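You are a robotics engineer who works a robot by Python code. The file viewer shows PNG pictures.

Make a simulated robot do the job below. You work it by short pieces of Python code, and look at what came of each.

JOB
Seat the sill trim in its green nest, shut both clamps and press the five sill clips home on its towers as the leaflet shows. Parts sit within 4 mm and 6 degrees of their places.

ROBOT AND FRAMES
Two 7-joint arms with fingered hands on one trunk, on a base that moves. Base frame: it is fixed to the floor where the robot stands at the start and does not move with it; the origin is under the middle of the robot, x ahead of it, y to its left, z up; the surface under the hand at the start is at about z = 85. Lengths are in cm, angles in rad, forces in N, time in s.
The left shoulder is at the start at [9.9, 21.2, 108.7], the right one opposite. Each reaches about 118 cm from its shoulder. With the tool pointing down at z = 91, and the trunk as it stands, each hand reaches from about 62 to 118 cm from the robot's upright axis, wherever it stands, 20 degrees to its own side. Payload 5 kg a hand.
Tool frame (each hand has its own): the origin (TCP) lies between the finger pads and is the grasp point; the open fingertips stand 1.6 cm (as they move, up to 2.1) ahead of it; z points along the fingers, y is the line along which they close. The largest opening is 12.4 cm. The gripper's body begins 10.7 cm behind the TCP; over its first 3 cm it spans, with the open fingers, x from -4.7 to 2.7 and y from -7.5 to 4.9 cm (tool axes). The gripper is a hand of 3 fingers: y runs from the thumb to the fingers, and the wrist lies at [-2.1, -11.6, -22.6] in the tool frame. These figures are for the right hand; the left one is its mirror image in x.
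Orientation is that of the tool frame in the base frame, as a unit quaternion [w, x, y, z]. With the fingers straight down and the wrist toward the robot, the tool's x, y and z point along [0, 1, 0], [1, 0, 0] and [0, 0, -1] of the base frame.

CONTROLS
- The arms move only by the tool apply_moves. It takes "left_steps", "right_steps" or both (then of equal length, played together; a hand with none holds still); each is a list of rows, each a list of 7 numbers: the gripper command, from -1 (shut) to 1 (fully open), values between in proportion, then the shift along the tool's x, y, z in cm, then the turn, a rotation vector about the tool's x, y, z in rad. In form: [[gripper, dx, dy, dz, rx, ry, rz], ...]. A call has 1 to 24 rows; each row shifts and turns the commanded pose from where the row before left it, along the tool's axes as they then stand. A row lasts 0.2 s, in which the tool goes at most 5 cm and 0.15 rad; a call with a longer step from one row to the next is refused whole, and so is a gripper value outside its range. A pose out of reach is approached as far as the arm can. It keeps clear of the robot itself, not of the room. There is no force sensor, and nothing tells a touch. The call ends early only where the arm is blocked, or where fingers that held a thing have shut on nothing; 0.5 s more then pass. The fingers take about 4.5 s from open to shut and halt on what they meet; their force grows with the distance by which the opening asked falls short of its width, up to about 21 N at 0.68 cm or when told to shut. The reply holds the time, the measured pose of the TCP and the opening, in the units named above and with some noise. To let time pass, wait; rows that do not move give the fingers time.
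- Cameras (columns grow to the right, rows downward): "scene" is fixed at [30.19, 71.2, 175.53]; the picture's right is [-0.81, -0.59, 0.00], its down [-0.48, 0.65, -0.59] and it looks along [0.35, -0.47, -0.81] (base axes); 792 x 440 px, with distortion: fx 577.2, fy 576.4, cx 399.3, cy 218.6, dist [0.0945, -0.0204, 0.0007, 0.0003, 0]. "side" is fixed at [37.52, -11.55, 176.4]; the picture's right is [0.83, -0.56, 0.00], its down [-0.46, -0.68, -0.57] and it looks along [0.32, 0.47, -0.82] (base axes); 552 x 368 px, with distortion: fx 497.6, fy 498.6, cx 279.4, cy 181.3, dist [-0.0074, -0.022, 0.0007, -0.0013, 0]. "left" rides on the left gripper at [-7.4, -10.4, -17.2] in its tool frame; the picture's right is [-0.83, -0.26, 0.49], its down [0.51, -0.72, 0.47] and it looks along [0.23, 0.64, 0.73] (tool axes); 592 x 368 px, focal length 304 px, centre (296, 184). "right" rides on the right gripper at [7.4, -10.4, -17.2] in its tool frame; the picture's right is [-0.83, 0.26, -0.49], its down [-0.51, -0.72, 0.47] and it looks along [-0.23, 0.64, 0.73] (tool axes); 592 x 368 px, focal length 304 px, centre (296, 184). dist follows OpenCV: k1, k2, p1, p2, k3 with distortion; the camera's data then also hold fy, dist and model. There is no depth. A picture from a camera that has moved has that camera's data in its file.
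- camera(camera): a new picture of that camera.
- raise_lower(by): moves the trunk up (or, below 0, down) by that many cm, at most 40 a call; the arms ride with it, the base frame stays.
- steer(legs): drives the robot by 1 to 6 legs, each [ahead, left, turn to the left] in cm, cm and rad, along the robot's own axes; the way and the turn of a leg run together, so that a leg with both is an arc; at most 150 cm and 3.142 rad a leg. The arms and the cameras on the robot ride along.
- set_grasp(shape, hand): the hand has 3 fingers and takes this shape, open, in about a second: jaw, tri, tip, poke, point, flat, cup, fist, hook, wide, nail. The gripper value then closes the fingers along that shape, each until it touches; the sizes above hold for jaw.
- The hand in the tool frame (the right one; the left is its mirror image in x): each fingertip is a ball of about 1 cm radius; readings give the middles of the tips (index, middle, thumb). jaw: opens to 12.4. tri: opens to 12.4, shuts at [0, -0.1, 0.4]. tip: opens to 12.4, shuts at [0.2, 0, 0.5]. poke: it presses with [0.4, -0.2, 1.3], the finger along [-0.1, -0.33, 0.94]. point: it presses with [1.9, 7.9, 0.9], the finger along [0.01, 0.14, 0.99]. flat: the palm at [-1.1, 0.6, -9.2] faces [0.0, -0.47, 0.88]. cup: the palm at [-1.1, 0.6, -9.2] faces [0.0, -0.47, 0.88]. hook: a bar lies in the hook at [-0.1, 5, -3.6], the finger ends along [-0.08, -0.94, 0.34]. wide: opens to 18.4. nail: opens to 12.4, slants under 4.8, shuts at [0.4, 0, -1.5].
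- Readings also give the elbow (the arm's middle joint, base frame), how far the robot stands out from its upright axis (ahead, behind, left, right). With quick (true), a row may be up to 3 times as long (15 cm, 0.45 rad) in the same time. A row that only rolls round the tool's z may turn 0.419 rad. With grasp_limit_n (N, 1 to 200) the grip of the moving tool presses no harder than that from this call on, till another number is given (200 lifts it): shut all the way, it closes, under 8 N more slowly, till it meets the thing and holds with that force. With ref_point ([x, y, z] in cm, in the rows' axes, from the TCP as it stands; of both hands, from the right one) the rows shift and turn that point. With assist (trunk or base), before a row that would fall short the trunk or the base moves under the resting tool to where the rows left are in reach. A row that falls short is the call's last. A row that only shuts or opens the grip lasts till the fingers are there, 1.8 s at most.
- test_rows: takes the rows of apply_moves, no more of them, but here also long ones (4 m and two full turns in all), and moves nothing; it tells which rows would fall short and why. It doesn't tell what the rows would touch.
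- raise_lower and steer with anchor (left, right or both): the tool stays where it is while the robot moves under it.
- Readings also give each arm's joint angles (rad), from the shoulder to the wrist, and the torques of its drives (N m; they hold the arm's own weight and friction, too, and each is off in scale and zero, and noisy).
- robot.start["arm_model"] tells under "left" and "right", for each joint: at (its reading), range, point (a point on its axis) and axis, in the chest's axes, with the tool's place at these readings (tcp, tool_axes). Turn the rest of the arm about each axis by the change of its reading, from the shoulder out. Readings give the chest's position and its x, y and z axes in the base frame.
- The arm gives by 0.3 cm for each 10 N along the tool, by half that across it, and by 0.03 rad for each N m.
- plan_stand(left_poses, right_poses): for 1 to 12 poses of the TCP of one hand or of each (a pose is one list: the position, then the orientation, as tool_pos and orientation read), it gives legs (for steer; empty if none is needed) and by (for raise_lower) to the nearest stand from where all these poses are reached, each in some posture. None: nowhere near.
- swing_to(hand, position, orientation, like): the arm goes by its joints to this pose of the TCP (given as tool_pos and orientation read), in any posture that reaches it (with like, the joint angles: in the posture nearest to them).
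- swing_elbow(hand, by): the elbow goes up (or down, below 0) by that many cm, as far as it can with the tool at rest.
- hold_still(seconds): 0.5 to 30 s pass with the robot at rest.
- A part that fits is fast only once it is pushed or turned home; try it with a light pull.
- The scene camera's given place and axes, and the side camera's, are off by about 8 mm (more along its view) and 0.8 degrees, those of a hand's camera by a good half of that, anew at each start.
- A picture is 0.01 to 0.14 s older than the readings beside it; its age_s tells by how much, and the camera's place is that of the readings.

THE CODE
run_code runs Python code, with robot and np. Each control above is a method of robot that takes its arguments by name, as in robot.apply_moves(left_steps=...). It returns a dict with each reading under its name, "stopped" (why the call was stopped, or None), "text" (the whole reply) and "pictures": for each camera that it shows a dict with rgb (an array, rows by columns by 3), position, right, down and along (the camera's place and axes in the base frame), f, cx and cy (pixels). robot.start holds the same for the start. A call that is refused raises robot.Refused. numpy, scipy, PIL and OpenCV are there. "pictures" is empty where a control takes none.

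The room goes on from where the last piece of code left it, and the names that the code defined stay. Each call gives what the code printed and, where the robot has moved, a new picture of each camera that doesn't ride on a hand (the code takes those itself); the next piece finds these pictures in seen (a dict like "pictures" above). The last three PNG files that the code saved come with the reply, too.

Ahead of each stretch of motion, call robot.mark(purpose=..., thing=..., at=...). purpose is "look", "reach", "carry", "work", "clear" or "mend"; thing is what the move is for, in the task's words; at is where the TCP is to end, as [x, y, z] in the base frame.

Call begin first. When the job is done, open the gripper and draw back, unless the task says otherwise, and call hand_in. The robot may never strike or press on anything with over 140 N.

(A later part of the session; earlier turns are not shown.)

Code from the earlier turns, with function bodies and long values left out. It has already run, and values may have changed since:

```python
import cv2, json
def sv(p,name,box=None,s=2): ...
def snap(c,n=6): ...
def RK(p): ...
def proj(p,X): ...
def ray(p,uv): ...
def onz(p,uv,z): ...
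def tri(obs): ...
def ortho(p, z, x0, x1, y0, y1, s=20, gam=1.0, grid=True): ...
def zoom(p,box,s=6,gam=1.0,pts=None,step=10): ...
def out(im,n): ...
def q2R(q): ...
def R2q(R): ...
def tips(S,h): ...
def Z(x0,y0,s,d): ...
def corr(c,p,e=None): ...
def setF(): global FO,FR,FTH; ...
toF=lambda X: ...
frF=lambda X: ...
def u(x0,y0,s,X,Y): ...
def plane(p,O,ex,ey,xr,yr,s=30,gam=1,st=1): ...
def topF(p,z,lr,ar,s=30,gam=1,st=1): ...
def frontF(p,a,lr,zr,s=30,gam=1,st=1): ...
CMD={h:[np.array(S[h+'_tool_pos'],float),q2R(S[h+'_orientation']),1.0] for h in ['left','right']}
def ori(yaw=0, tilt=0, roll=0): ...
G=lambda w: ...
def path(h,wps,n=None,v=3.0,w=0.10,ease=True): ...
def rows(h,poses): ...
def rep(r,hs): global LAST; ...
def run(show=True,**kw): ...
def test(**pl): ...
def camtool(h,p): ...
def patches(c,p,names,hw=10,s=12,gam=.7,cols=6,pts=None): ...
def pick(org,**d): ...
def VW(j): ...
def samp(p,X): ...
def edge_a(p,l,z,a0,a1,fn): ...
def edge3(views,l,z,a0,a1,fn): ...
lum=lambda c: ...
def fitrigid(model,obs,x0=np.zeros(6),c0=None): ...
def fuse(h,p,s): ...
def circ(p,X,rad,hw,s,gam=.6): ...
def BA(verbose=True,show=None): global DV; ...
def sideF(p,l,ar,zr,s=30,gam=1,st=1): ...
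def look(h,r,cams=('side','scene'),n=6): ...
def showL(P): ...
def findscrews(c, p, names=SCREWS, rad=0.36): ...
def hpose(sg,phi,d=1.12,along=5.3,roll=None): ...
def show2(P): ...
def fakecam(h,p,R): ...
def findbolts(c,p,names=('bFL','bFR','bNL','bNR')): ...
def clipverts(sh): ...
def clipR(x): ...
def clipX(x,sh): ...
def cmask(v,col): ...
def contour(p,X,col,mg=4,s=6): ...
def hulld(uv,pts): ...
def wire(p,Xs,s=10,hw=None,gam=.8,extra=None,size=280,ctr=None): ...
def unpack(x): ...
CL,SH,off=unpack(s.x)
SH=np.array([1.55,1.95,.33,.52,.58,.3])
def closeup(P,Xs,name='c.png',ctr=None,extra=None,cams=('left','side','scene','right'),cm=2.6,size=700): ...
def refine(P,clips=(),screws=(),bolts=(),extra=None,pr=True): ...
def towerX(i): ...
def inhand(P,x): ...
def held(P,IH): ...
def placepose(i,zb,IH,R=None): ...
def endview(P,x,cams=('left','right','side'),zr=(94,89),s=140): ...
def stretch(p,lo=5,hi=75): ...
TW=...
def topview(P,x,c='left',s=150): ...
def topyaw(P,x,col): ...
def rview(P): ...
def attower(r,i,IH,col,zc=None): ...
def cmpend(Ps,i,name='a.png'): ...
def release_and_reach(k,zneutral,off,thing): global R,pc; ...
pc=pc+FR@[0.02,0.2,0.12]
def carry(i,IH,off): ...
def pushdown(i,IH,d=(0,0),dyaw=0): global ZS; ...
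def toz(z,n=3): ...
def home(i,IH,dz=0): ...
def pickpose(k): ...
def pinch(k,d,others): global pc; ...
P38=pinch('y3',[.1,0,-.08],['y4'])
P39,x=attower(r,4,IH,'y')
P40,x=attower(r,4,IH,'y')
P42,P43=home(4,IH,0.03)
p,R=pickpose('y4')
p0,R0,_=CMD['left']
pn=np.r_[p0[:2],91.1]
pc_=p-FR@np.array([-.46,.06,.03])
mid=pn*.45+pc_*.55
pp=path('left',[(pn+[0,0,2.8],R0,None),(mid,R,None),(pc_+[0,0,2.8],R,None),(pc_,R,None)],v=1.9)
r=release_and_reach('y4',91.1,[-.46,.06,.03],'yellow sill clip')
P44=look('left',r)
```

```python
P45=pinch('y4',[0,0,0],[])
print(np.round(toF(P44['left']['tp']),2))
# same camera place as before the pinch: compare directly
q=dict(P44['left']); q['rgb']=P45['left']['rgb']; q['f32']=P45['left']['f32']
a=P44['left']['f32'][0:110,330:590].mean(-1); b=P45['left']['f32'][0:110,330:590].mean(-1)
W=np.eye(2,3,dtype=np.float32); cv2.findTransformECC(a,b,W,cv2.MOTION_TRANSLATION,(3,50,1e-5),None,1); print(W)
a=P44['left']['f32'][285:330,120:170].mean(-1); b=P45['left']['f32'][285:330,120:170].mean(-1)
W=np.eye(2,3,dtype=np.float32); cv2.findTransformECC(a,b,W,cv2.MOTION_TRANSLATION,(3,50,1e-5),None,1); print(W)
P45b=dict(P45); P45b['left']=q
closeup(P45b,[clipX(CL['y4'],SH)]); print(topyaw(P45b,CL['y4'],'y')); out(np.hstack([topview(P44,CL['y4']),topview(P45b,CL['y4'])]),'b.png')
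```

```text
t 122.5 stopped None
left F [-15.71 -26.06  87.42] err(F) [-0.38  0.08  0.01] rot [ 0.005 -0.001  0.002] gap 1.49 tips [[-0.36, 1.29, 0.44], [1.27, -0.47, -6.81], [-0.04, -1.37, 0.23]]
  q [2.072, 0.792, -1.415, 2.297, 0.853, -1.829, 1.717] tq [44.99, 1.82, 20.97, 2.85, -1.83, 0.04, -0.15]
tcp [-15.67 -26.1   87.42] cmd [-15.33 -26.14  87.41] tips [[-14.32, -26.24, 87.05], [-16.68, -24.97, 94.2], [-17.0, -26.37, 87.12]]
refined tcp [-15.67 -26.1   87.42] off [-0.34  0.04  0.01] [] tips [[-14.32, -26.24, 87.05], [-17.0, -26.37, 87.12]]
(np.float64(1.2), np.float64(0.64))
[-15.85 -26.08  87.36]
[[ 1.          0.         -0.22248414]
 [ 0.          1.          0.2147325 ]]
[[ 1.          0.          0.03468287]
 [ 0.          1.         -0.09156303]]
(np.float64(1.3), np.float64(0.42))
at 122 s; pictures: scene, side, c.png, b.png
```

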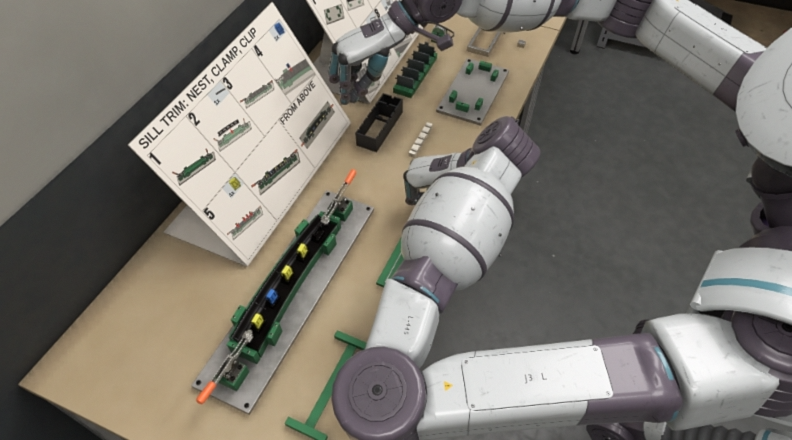

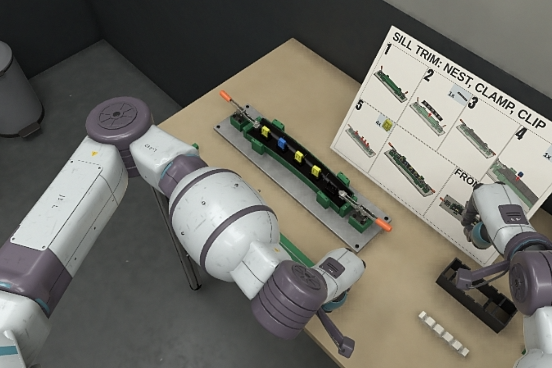

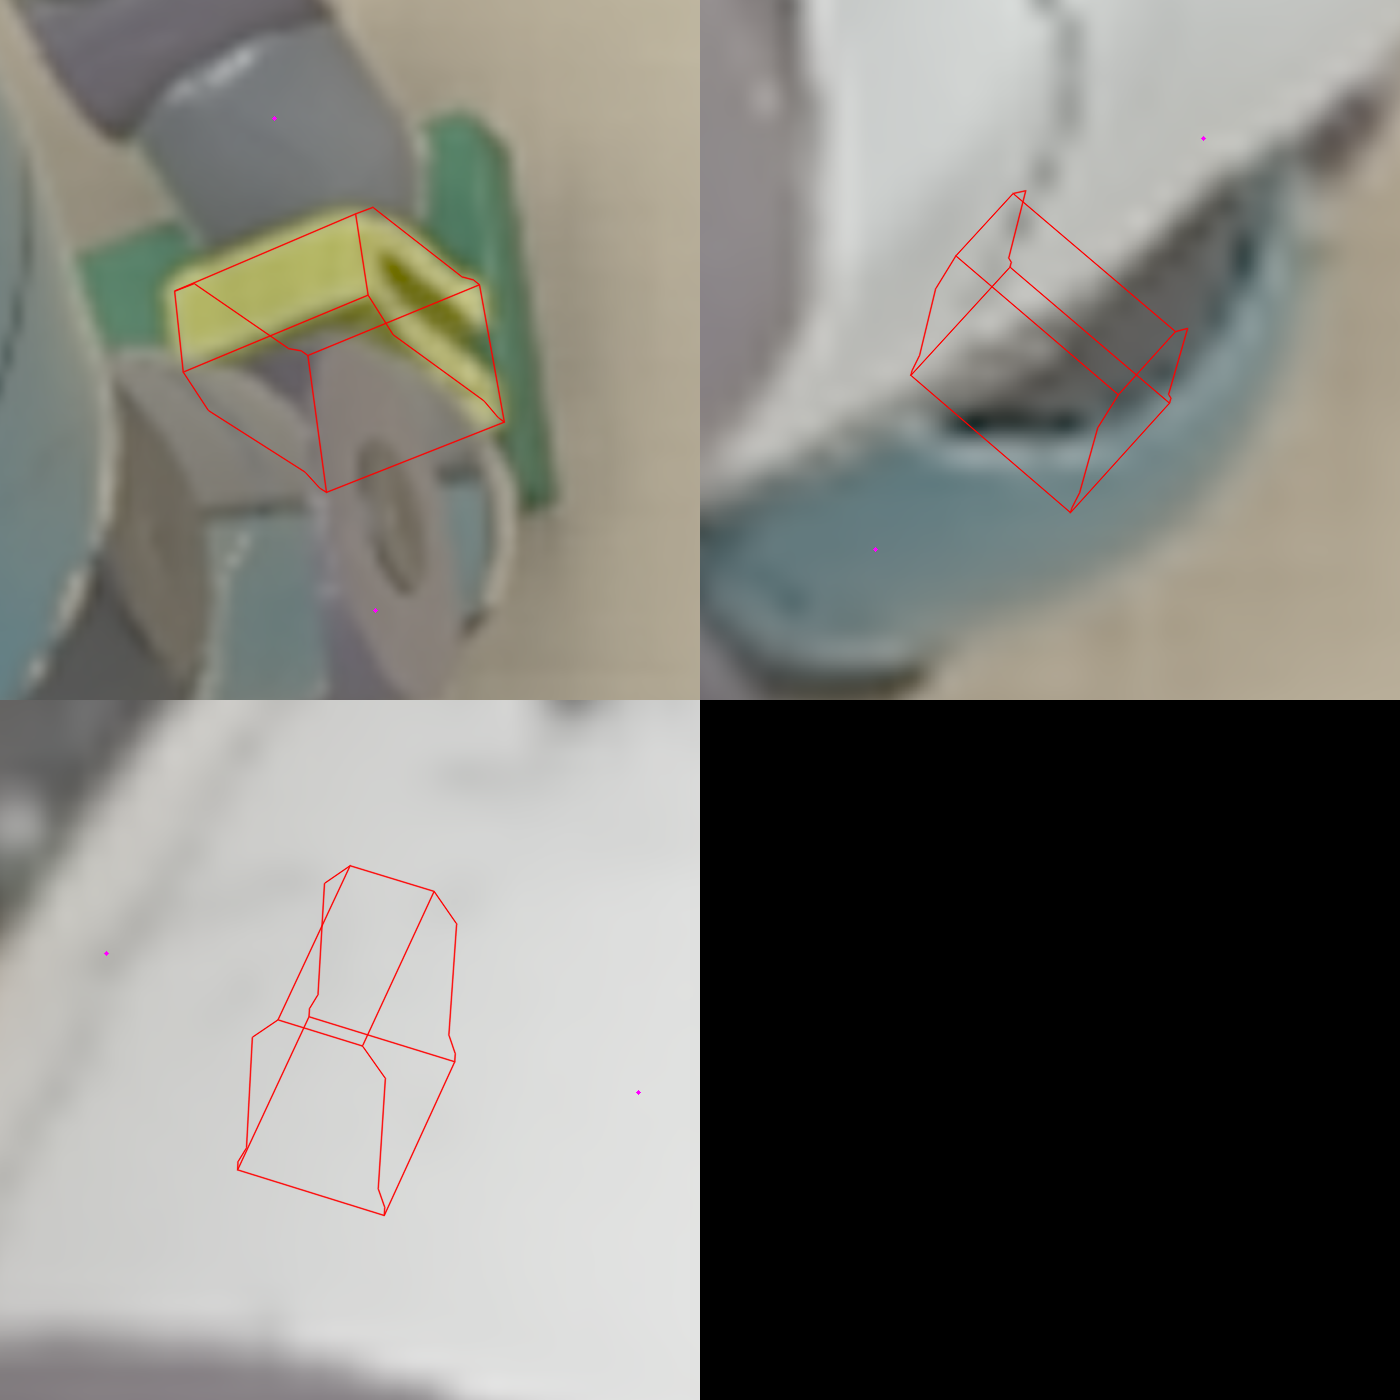

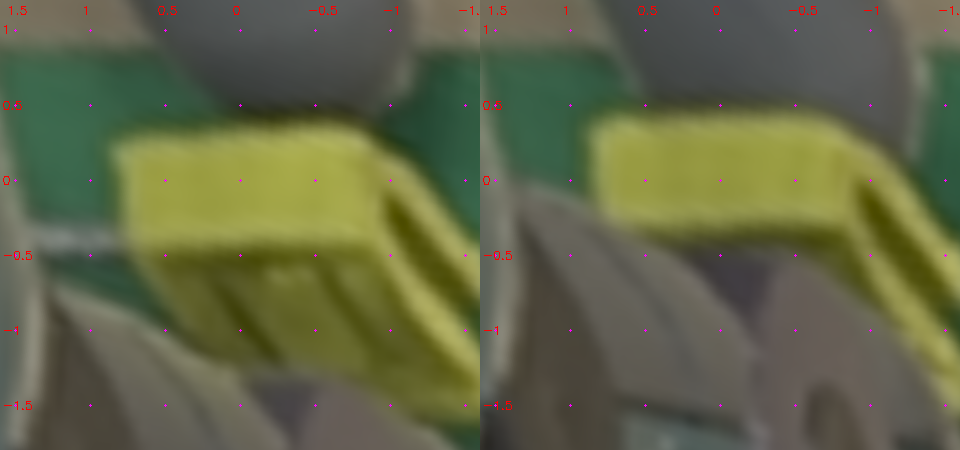

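```python
for _ in range(3):
    rr=robot.camera(camera='left'); print({k:rr[k] for k in rr if 'gap' in k or 'fingertips' in k or k=='time_s'})
print(rr['text']); print(LAST['text'])
P46=dict(P45b); s=snap('left',6); q=dict(P44['left']); q['rgb']=s['rgb']; q['f32']=s['f32']; P46['left']=q
def crop(p): return cv2.resize(np.clip(p['f32'][200:310,250:340],0,255).astype(np.uint8),None,fx=5,fy=5,interpolation=cv2.INTER_CUBIC)
out(np.hstack([crop(P38['left']),crop(P45['left']),crop(P46['left'])]),'a.png')
```

```text
{}
{}
{}
taken
time_s: 122.5
left_tool_pos: [65.17, 11.58, 87.42]
left_orientation: [0.014, 0.572, 0.82, 0.019]
left_finger_gap: 1.49
left_shape: tip
left_fingertips: [[-0.36, 1.29, 0.44], [1.27, -0.47, -6.81], [-0.04, -1.37, 0.23]]
left_joint angles: [2.072, 0.792, -1.415, 2.297, 0.853, -1.829, 1.717]
left_joint torques: [44.99, 1.82, 20.97, 2.85, -1.83, 0.04, -0.15]
left_elbow: [45.5, 52.68, 104.65]
right_tool_pos: [88.44, 5.92, 100.11]
right_orientation: [0.051, 0.317, 0.935, 0.15]
right_finger_gap: 0.0
right_shape: tip
right_fingertips: [[0.44, 0.72, 0.6], [-1.3, -0.4, -6.46], [-0.07, -0.89, 0.3]]
right_joint angles: [2.143, 0.552, -1.295, 1.545, 1.449, -0.855, 0.079]
right_joint torques: [58.35, 4.03, 31.17, -0.16, 0.13, 1.52, -0.16]
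right_elbow: [52.1, -43.32, 107.4]
left joints allow a turn about the tool's z of: [4.712, -1.222]
trunk travel left (down, up): [-27.6, 28.7]
robot x, y, heading: [0.21, 0.34, -0.001]
stands out: [93.0, 29.7, 60.9, 52.3]
chest position: [8.22, 0.11, 109.99]
chest axes: [[0.8082, 0.0, -0.589], [0.0, 1.0, 0.0], [0.589, 0.0, 0.8082]]
at 122 s; pictures: a.png
```

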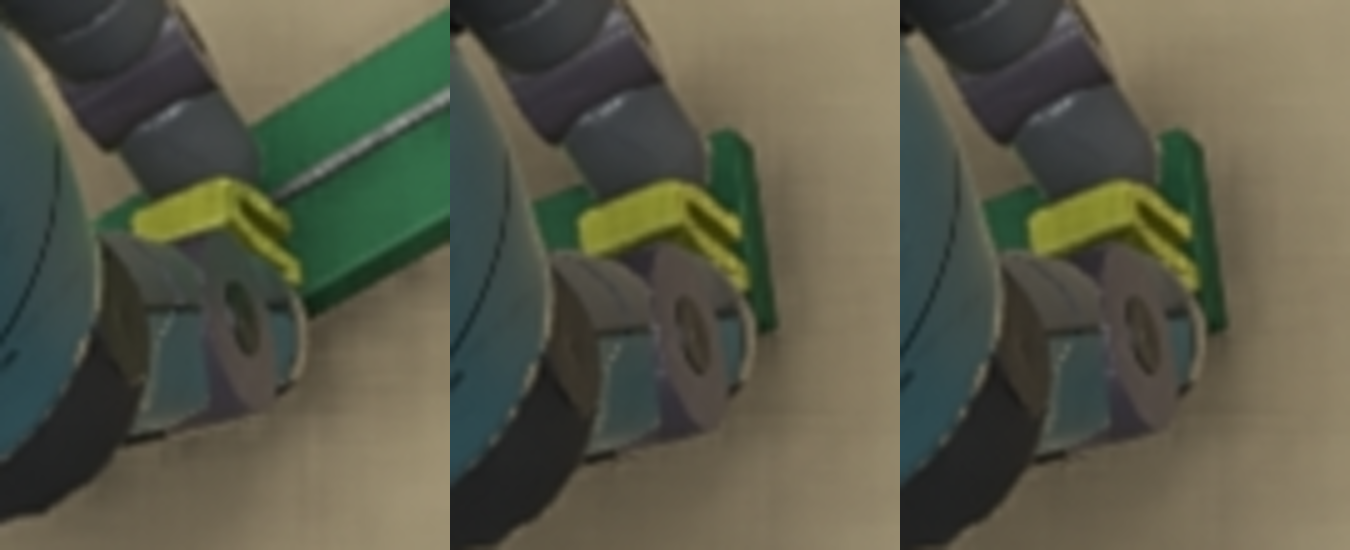

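```python
r=run(left=[(pc,R,-1),(pc,R,-1)],grasp_limit_n=12)
s=snap('left',6); q=dict(P44['left']); q['rgb']=s['rgb']; q['f32']=s['f32']; P46['left']=q
out(np.hstack([crop(P38['left']),crop(P45['left']),crop(P46['left'])]),'a.png')
```

```text
t 123.0 stopped None
left F [-15.71 -26.06  87.42] err(F) [-0.38  0.08  0.01] rot [ 0.005 -0.001  0.002] gap 1.49 tips [[-0.36, 1.29, 0.44], [1.28, -0.37, -7.09], [-0.04, -1.37, 0.23]]
  q [2.072, 0.792, -1.415, 2.297, 0.853, -1.829, 1.717] tq [44.46, 1.83, 21.08, 2.33, -1.83, 0.11, -0.06]
at 123 s; pictures: scene, side, a.png
```

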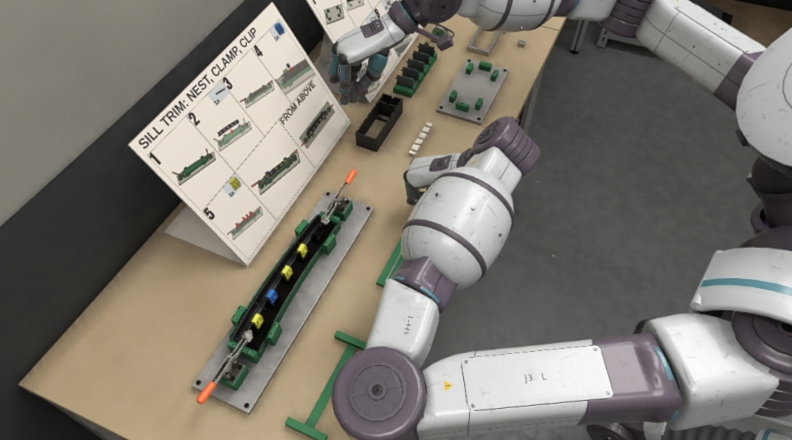

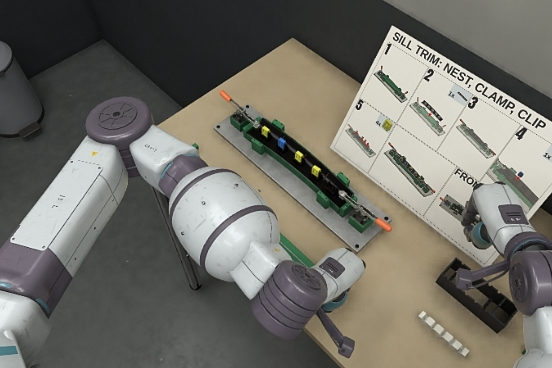

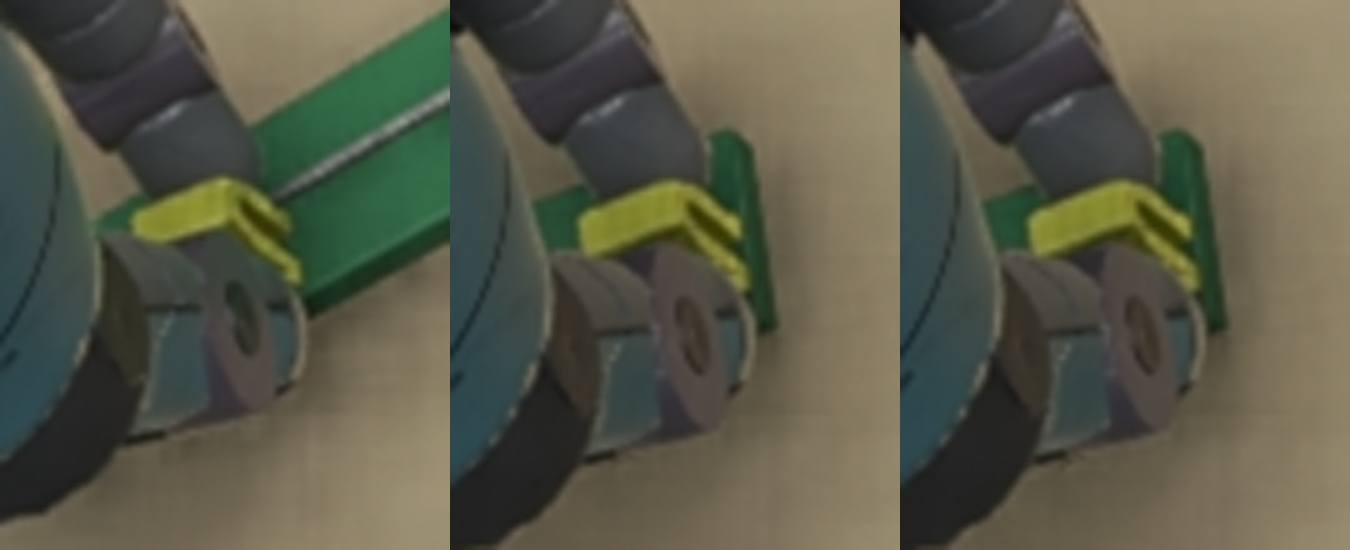

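```python
robot.mark(purpose='mend',thing='yellow sill clip',at=pc.round(1).tolist())
r=run(left=[(pc,R,G(1.8)),(pc,R,-1),(pc,R,-1)],grasp_limit_n=12)
s=snap('left',6); q=dict(P44['left']); q['rgb']=s['rgb']; q['f32']=s['f32']; P46['left']=q
out(np.hstack([crop(P38['left']),crop(P45['left']),crop(P46['left'])]),'a.png')
```

```text
t 124.3 stopped None
left F [-15.74 -26.06  87.44] err(F) [-0.41  0.07  0.03] rot [ 0.005 -0.001  0.002] gap 1.19 tips [[-0.36, 1.29, 0.44], [1.19, -0.41, -6.96], [-0.02, -1.31, 0.28]]
  q [2.072, 0.792, -1.415, 2.297, 0.853, -1.829, 1.717] tq [44.23, 1.26, 21.02, 1.04, -2.07, 0.12, 0.03]
at 124 s; pictures: scene, side, a.png
```

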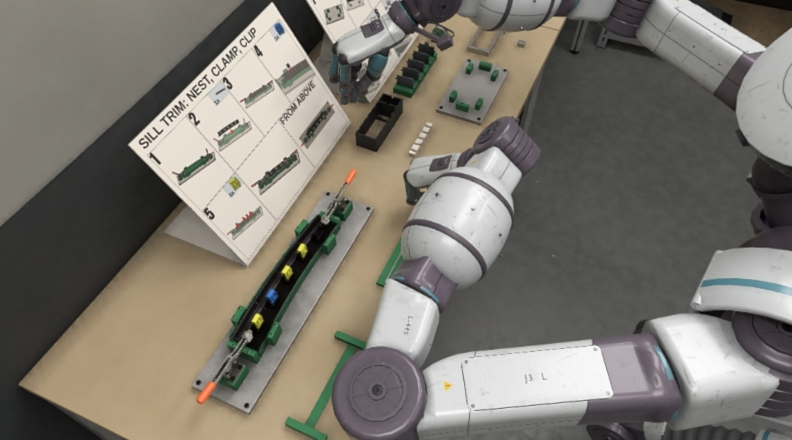

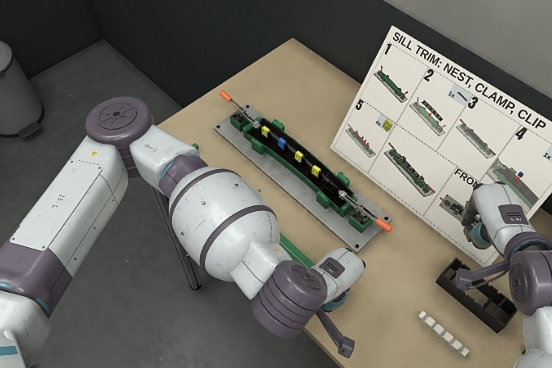

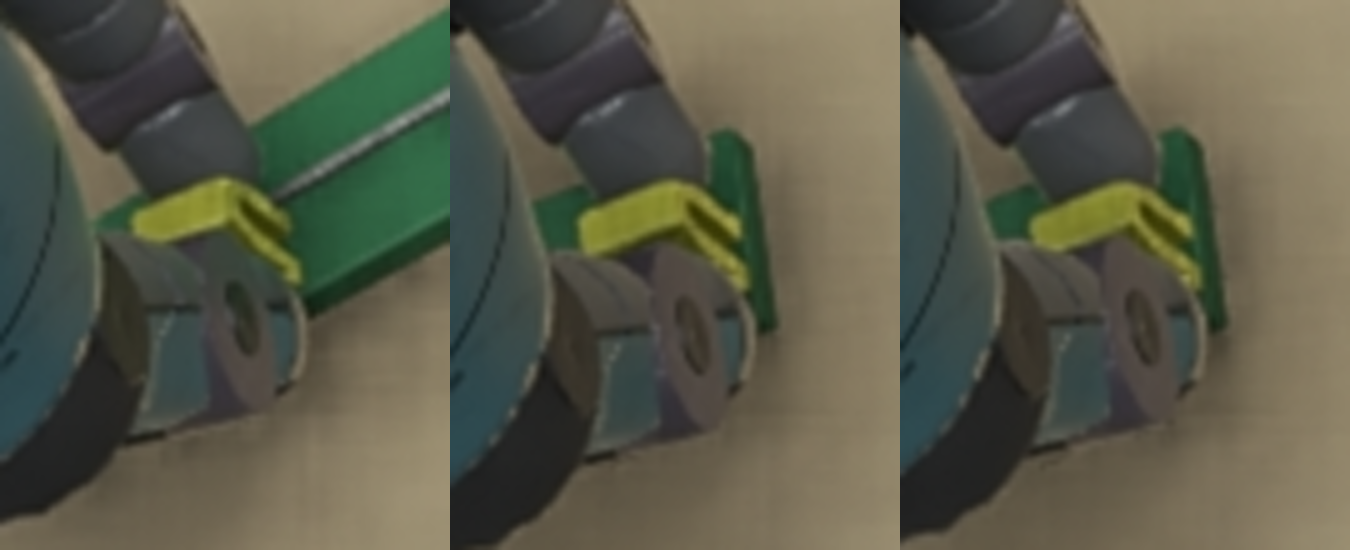

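```python
r=robot.hold_still(seconds=0.8); rep(r,['left'])
s=snap('left',6); q=dict(P44['left']); q['rgb']=s['rgb']; q['f32']=s['f32']; P47=dict(P46); P47['left']=q
out(np.hstack([crop(P38['left']),crop(P46['left']),crop(P47['left'])]),'a.png')
```

```text
t 125.1 stopped None
left F [-15.73 -26.07  87.44] err(F) [-0.4   0.07  0.03] rot [ 0.005 -0.001  0.002] gap 1.19 tips [[-0.36, 1.29, 0.44], [1.27, -0.34, -7.16], [-0.02, -1.31, 0.28]]
  q [2.072, 0.792, -1.415, 2.297, 0.853, -1.829, 1.717] tq [44.92, 3.31, 20.28, 0.95, -2.08, 0.15, -0.07]
at 125 s; pictures: scene, side, a.png
```

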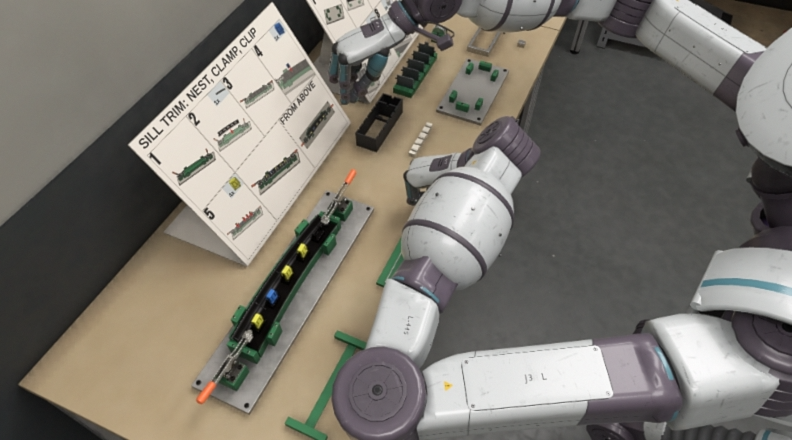

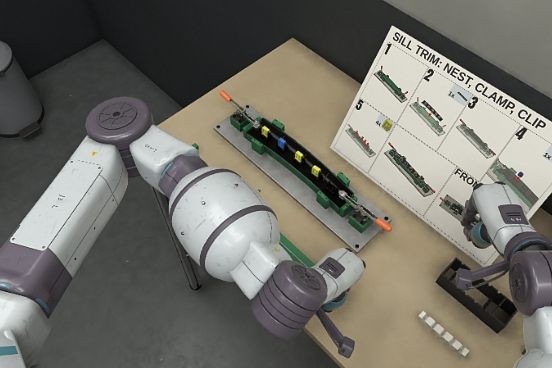

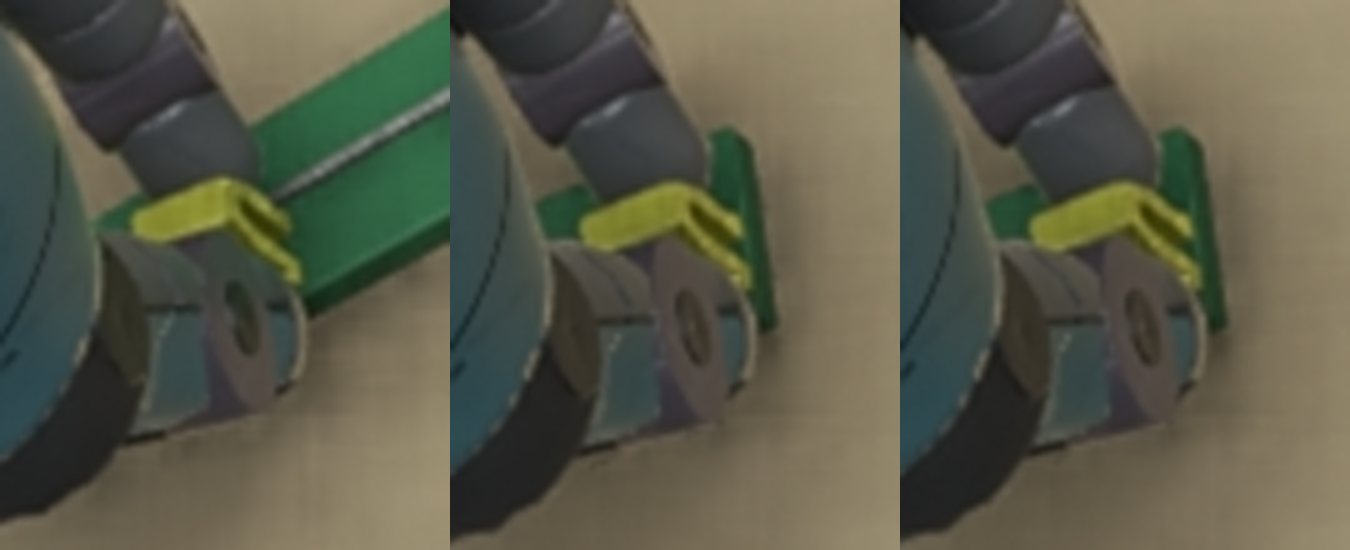

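```python
r=run(left=[(pc,R,G(0.6)),(pc,R,-1)],grasp_limit_n=14)
s=snap('left',6); q=dict(P44['left']); q['rgb']=s['rgb']; q['f32']=s['f32']; P48=dict(P46); P48['left']=q
out(np.hstack([crop(P38['left']),crop(P47['left']),crop(P48['left'])]),'a.png')
```

```text
t 125.8 stopped None
left F [-15.73 -26.07  87.45] err(F) [-0.4   0.07  0.04] rot [ 0.005 -0.001  0.002] gap 1.12 tips [[-0.36, 1.29, 0.44], [1.27, -0.34, -7.16], [-0.02, -1.31, 0.28]]
  q [2.072, 0.792, -1.415, 2.297, 0.853, -1.829, 1.717] tq [44.54, 2.13, 19.97, 1.96, -2.01, 0.15, 0.02]
at 126 s; pictures: scene, side, a.png
```

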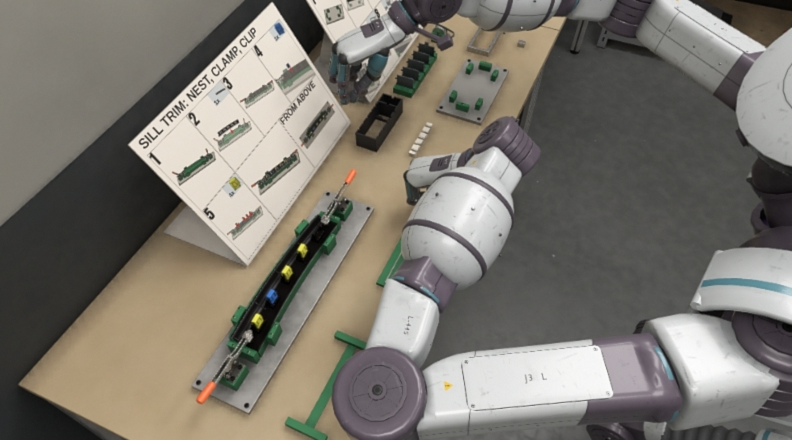

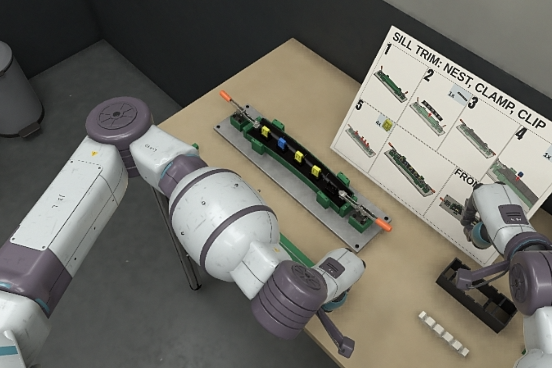

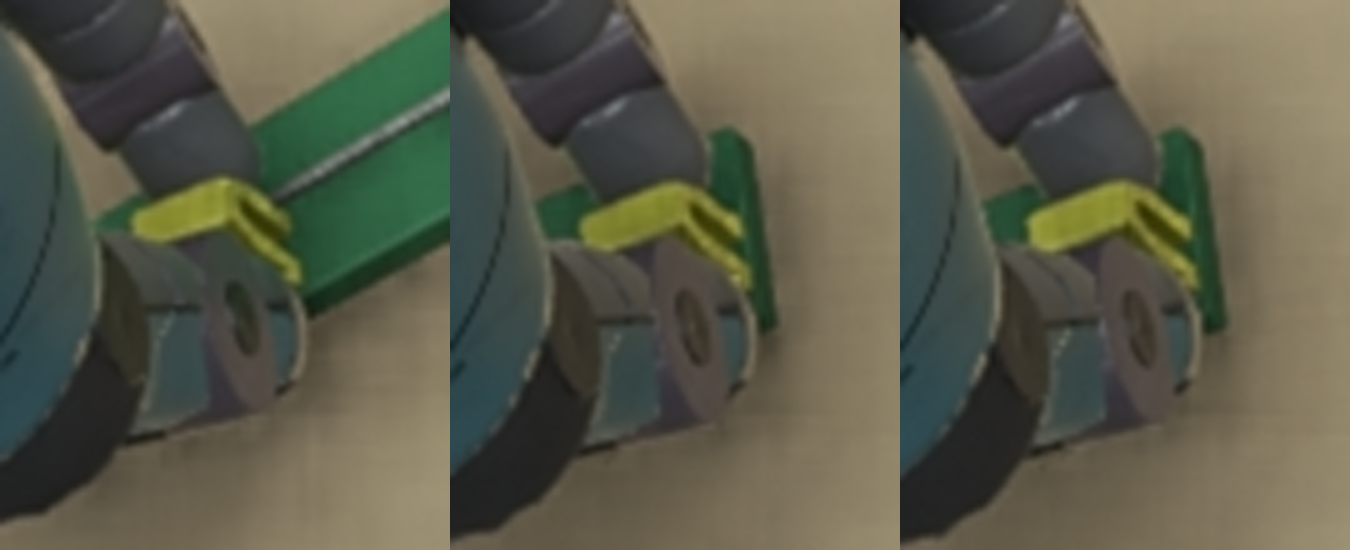

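```python
robot.mark(purpose='carry',thing='yellow sill clip',at=frF([*TW[5],91.05]).round(1).tolist())
r=run(left=[(pc,R,-1),(pc+[0,0,.2],R,-1),(pc+[0,0,.5],R,-1)],grasp_limit_n=20)
P49=look('left',r)
out(np.hstack([crop(P38['left']),crop(P48['left']),crop(P49['left'])]),'a.png')
```

```text
t 126.7 stopped None
left F [-15.63 -26.06  87.93] err(F) [-0.3   0.07  0.02] rot [ 0.005 -0.001  0.002] gap 1.1 tips [[-0.36, 1.29, 0.44], [1.27, -0.34, -7.16], [-0.01, -1.32, 0.22]]
  q [2.077, 0.792, -1.408, 2.297, 0.862, -1.834, 1.716] tq [43.83, 0.59, 21.15, 1.56, -1.73, 0.06, 0.0]
tcp [-15.58 -26.09  87.91] cmd [-15.33 -26.14  87.91] tips [[-14.23, -26.23, 87.54], [-16.47, -24.95, 95.05], [-16.87, -26.32, 87.63]]
at 127 s; pictures: scene, side, a.png
```

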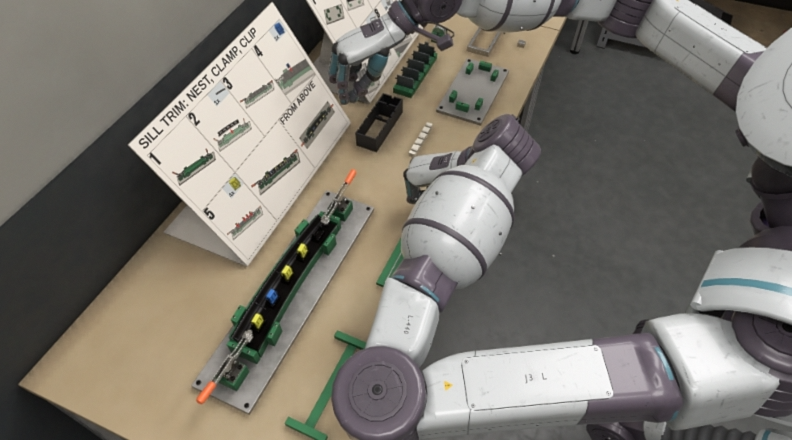

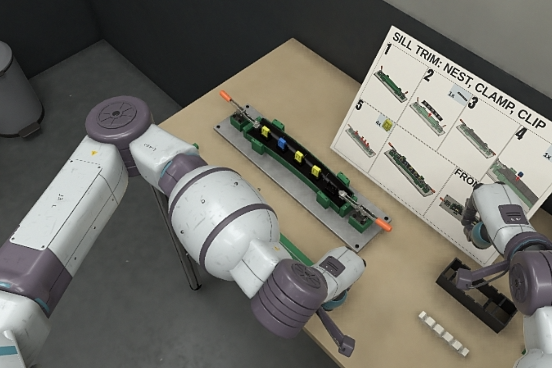

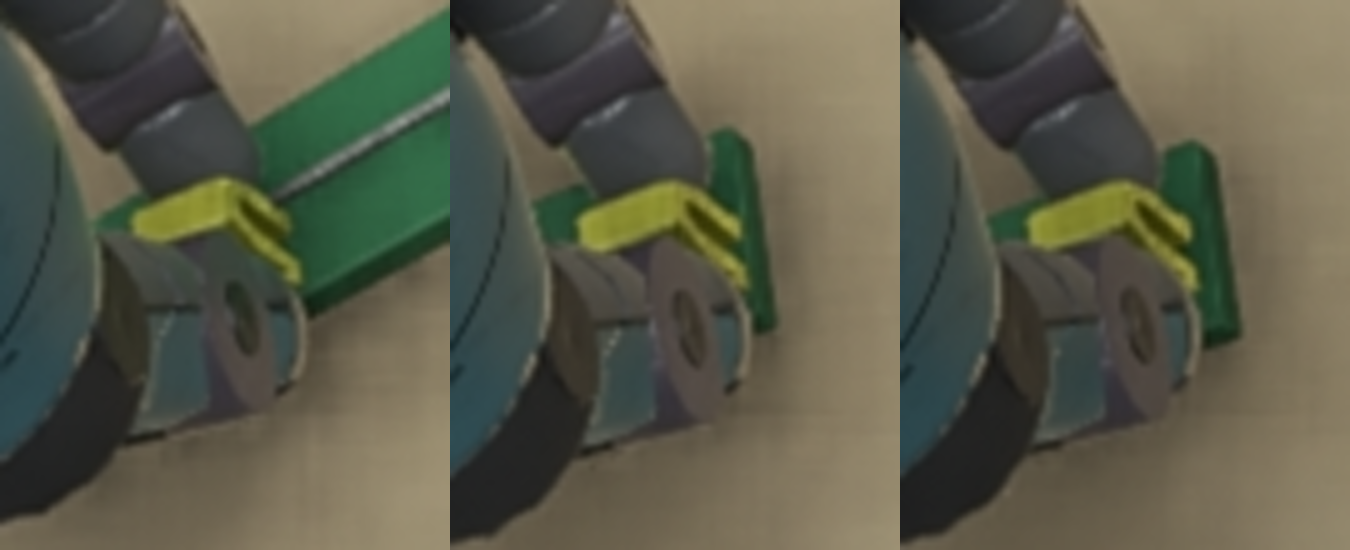

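```python
print(topyaw(P48,CL['y4'],'y'))
Pr={'right':snap('right',8)}; rview(Pr)
ims=[]
for z in (91.0,92.0):
    ims.append(np.hstack([topF(p_,z,(-8,-16),(4,-4),55,.6,1) for p_ in (P39['left'],corr('side',P49['side']),corr('scene',P49['scene']))]))
out(np.vstack(ims),'a.png')
out(np.hstack([sideF(Pr['right'],TW[5][1]-d,(-1.5,1.7),(93.5,88.5),140,g,.5) for d,g in ((.8,.6),(1.2,.35))]),'b.png')
```

```text
(np.float64(0.5), np.float64(0.43))
at 127 s; pictures: a.png, b.png
```

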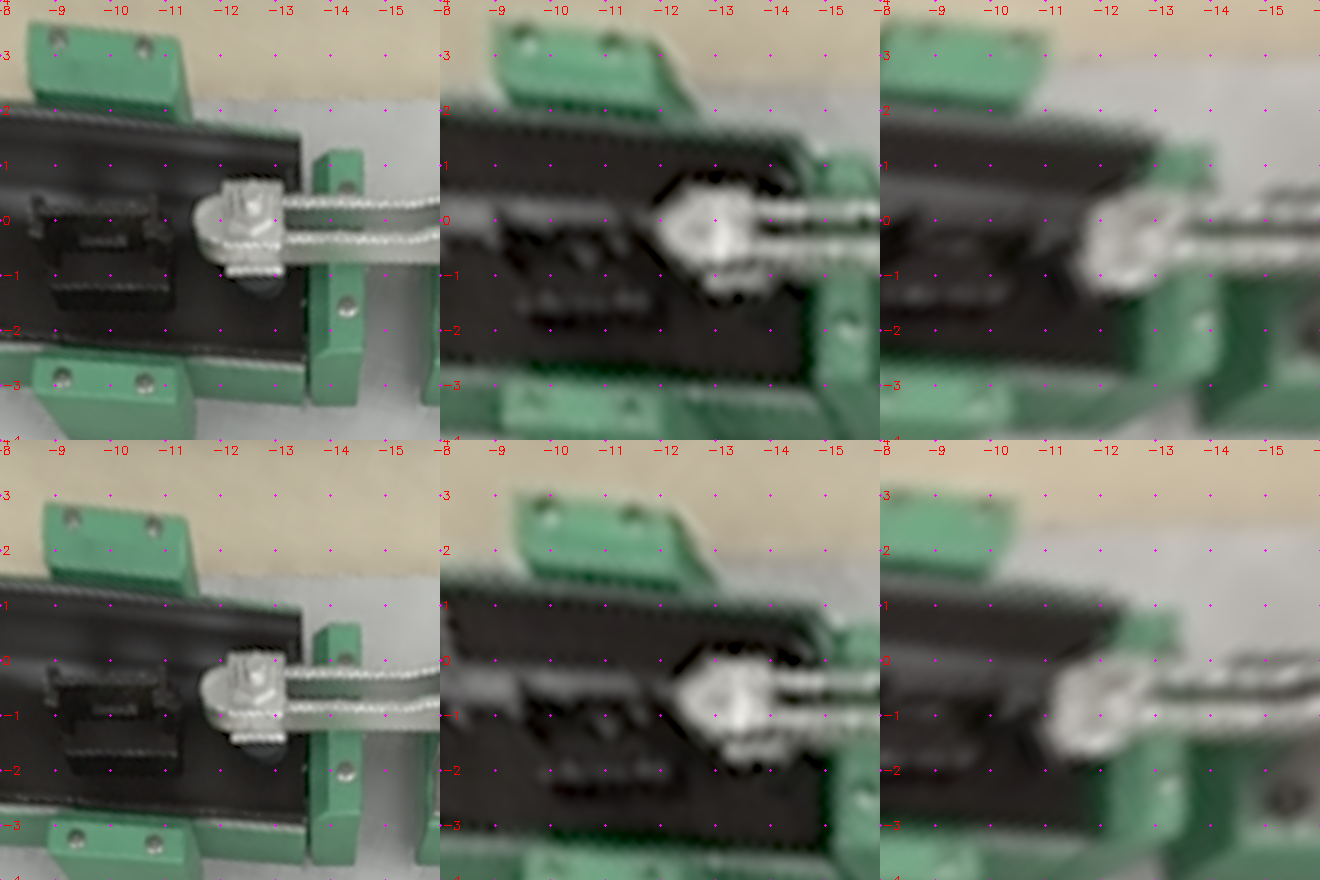

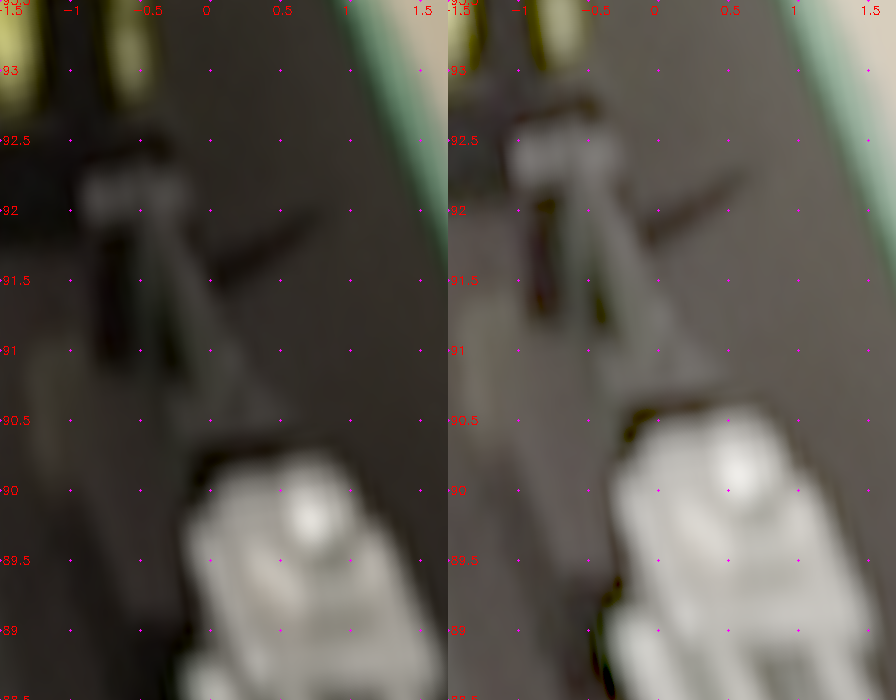

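```python
IH=inhand(P48,CL['y4']+[0.05,0.01,0,-2.5,0,0]); print(IH[0])
r=carry(5,IH,[-.33,.06,-.08])
P50,x=attower(r,5,IH,'y')
out(np.hstack([topF(corr('left',P_['left']),90.65,(-8,-12.4),(2,-2),100,.45,.5) for P_ in (P39,P40,P43)]),'a.png')
```

```text
[-0.11942319  0.01492034  1.61089512]
t 130.8 stopped None
left F [ 0.   -9.81 92.77] err(F) [-0.34  0.23 -0.07] rot [ 0.004 -0.003  0.002] gap 0.95 tips [[-0.36, 1.29, 0.44], [1.27, -0.34, -7.16], [0.01, -1.22, 0.35]]
  q [2.119, 1.056, -1.335, 1.993, 0.941, -1.515, 1.241] tq [43.53, 1.77, 22.57, 0.58, -1.76, 0.79, -0.07]
tcp [ 0.09 -9.82 92.72] cmd [  0.35 -10.04  92.84] tips [[1.44, -9.96, 92.34], [-0.77, -8.66, 99.86], [-1.1, -10.0, 92.32]]
refined tcp [ 0.13 -9.87 92.7 ] off [-0.22  0.16 -0.14] ['nRl', 'nRr', 'eRn'] tips [[1.48, -10.02, 92.32], [-1.06, -10.06, 92.3]]
clip if unmoved [ 0.23 -9.98 91.09 -0.23  0.14 -0.15] top (np.float64(-0.5), np.float64(0.36))
at 131 s; pictures: scene, side, c.png, b.png, a.png
```

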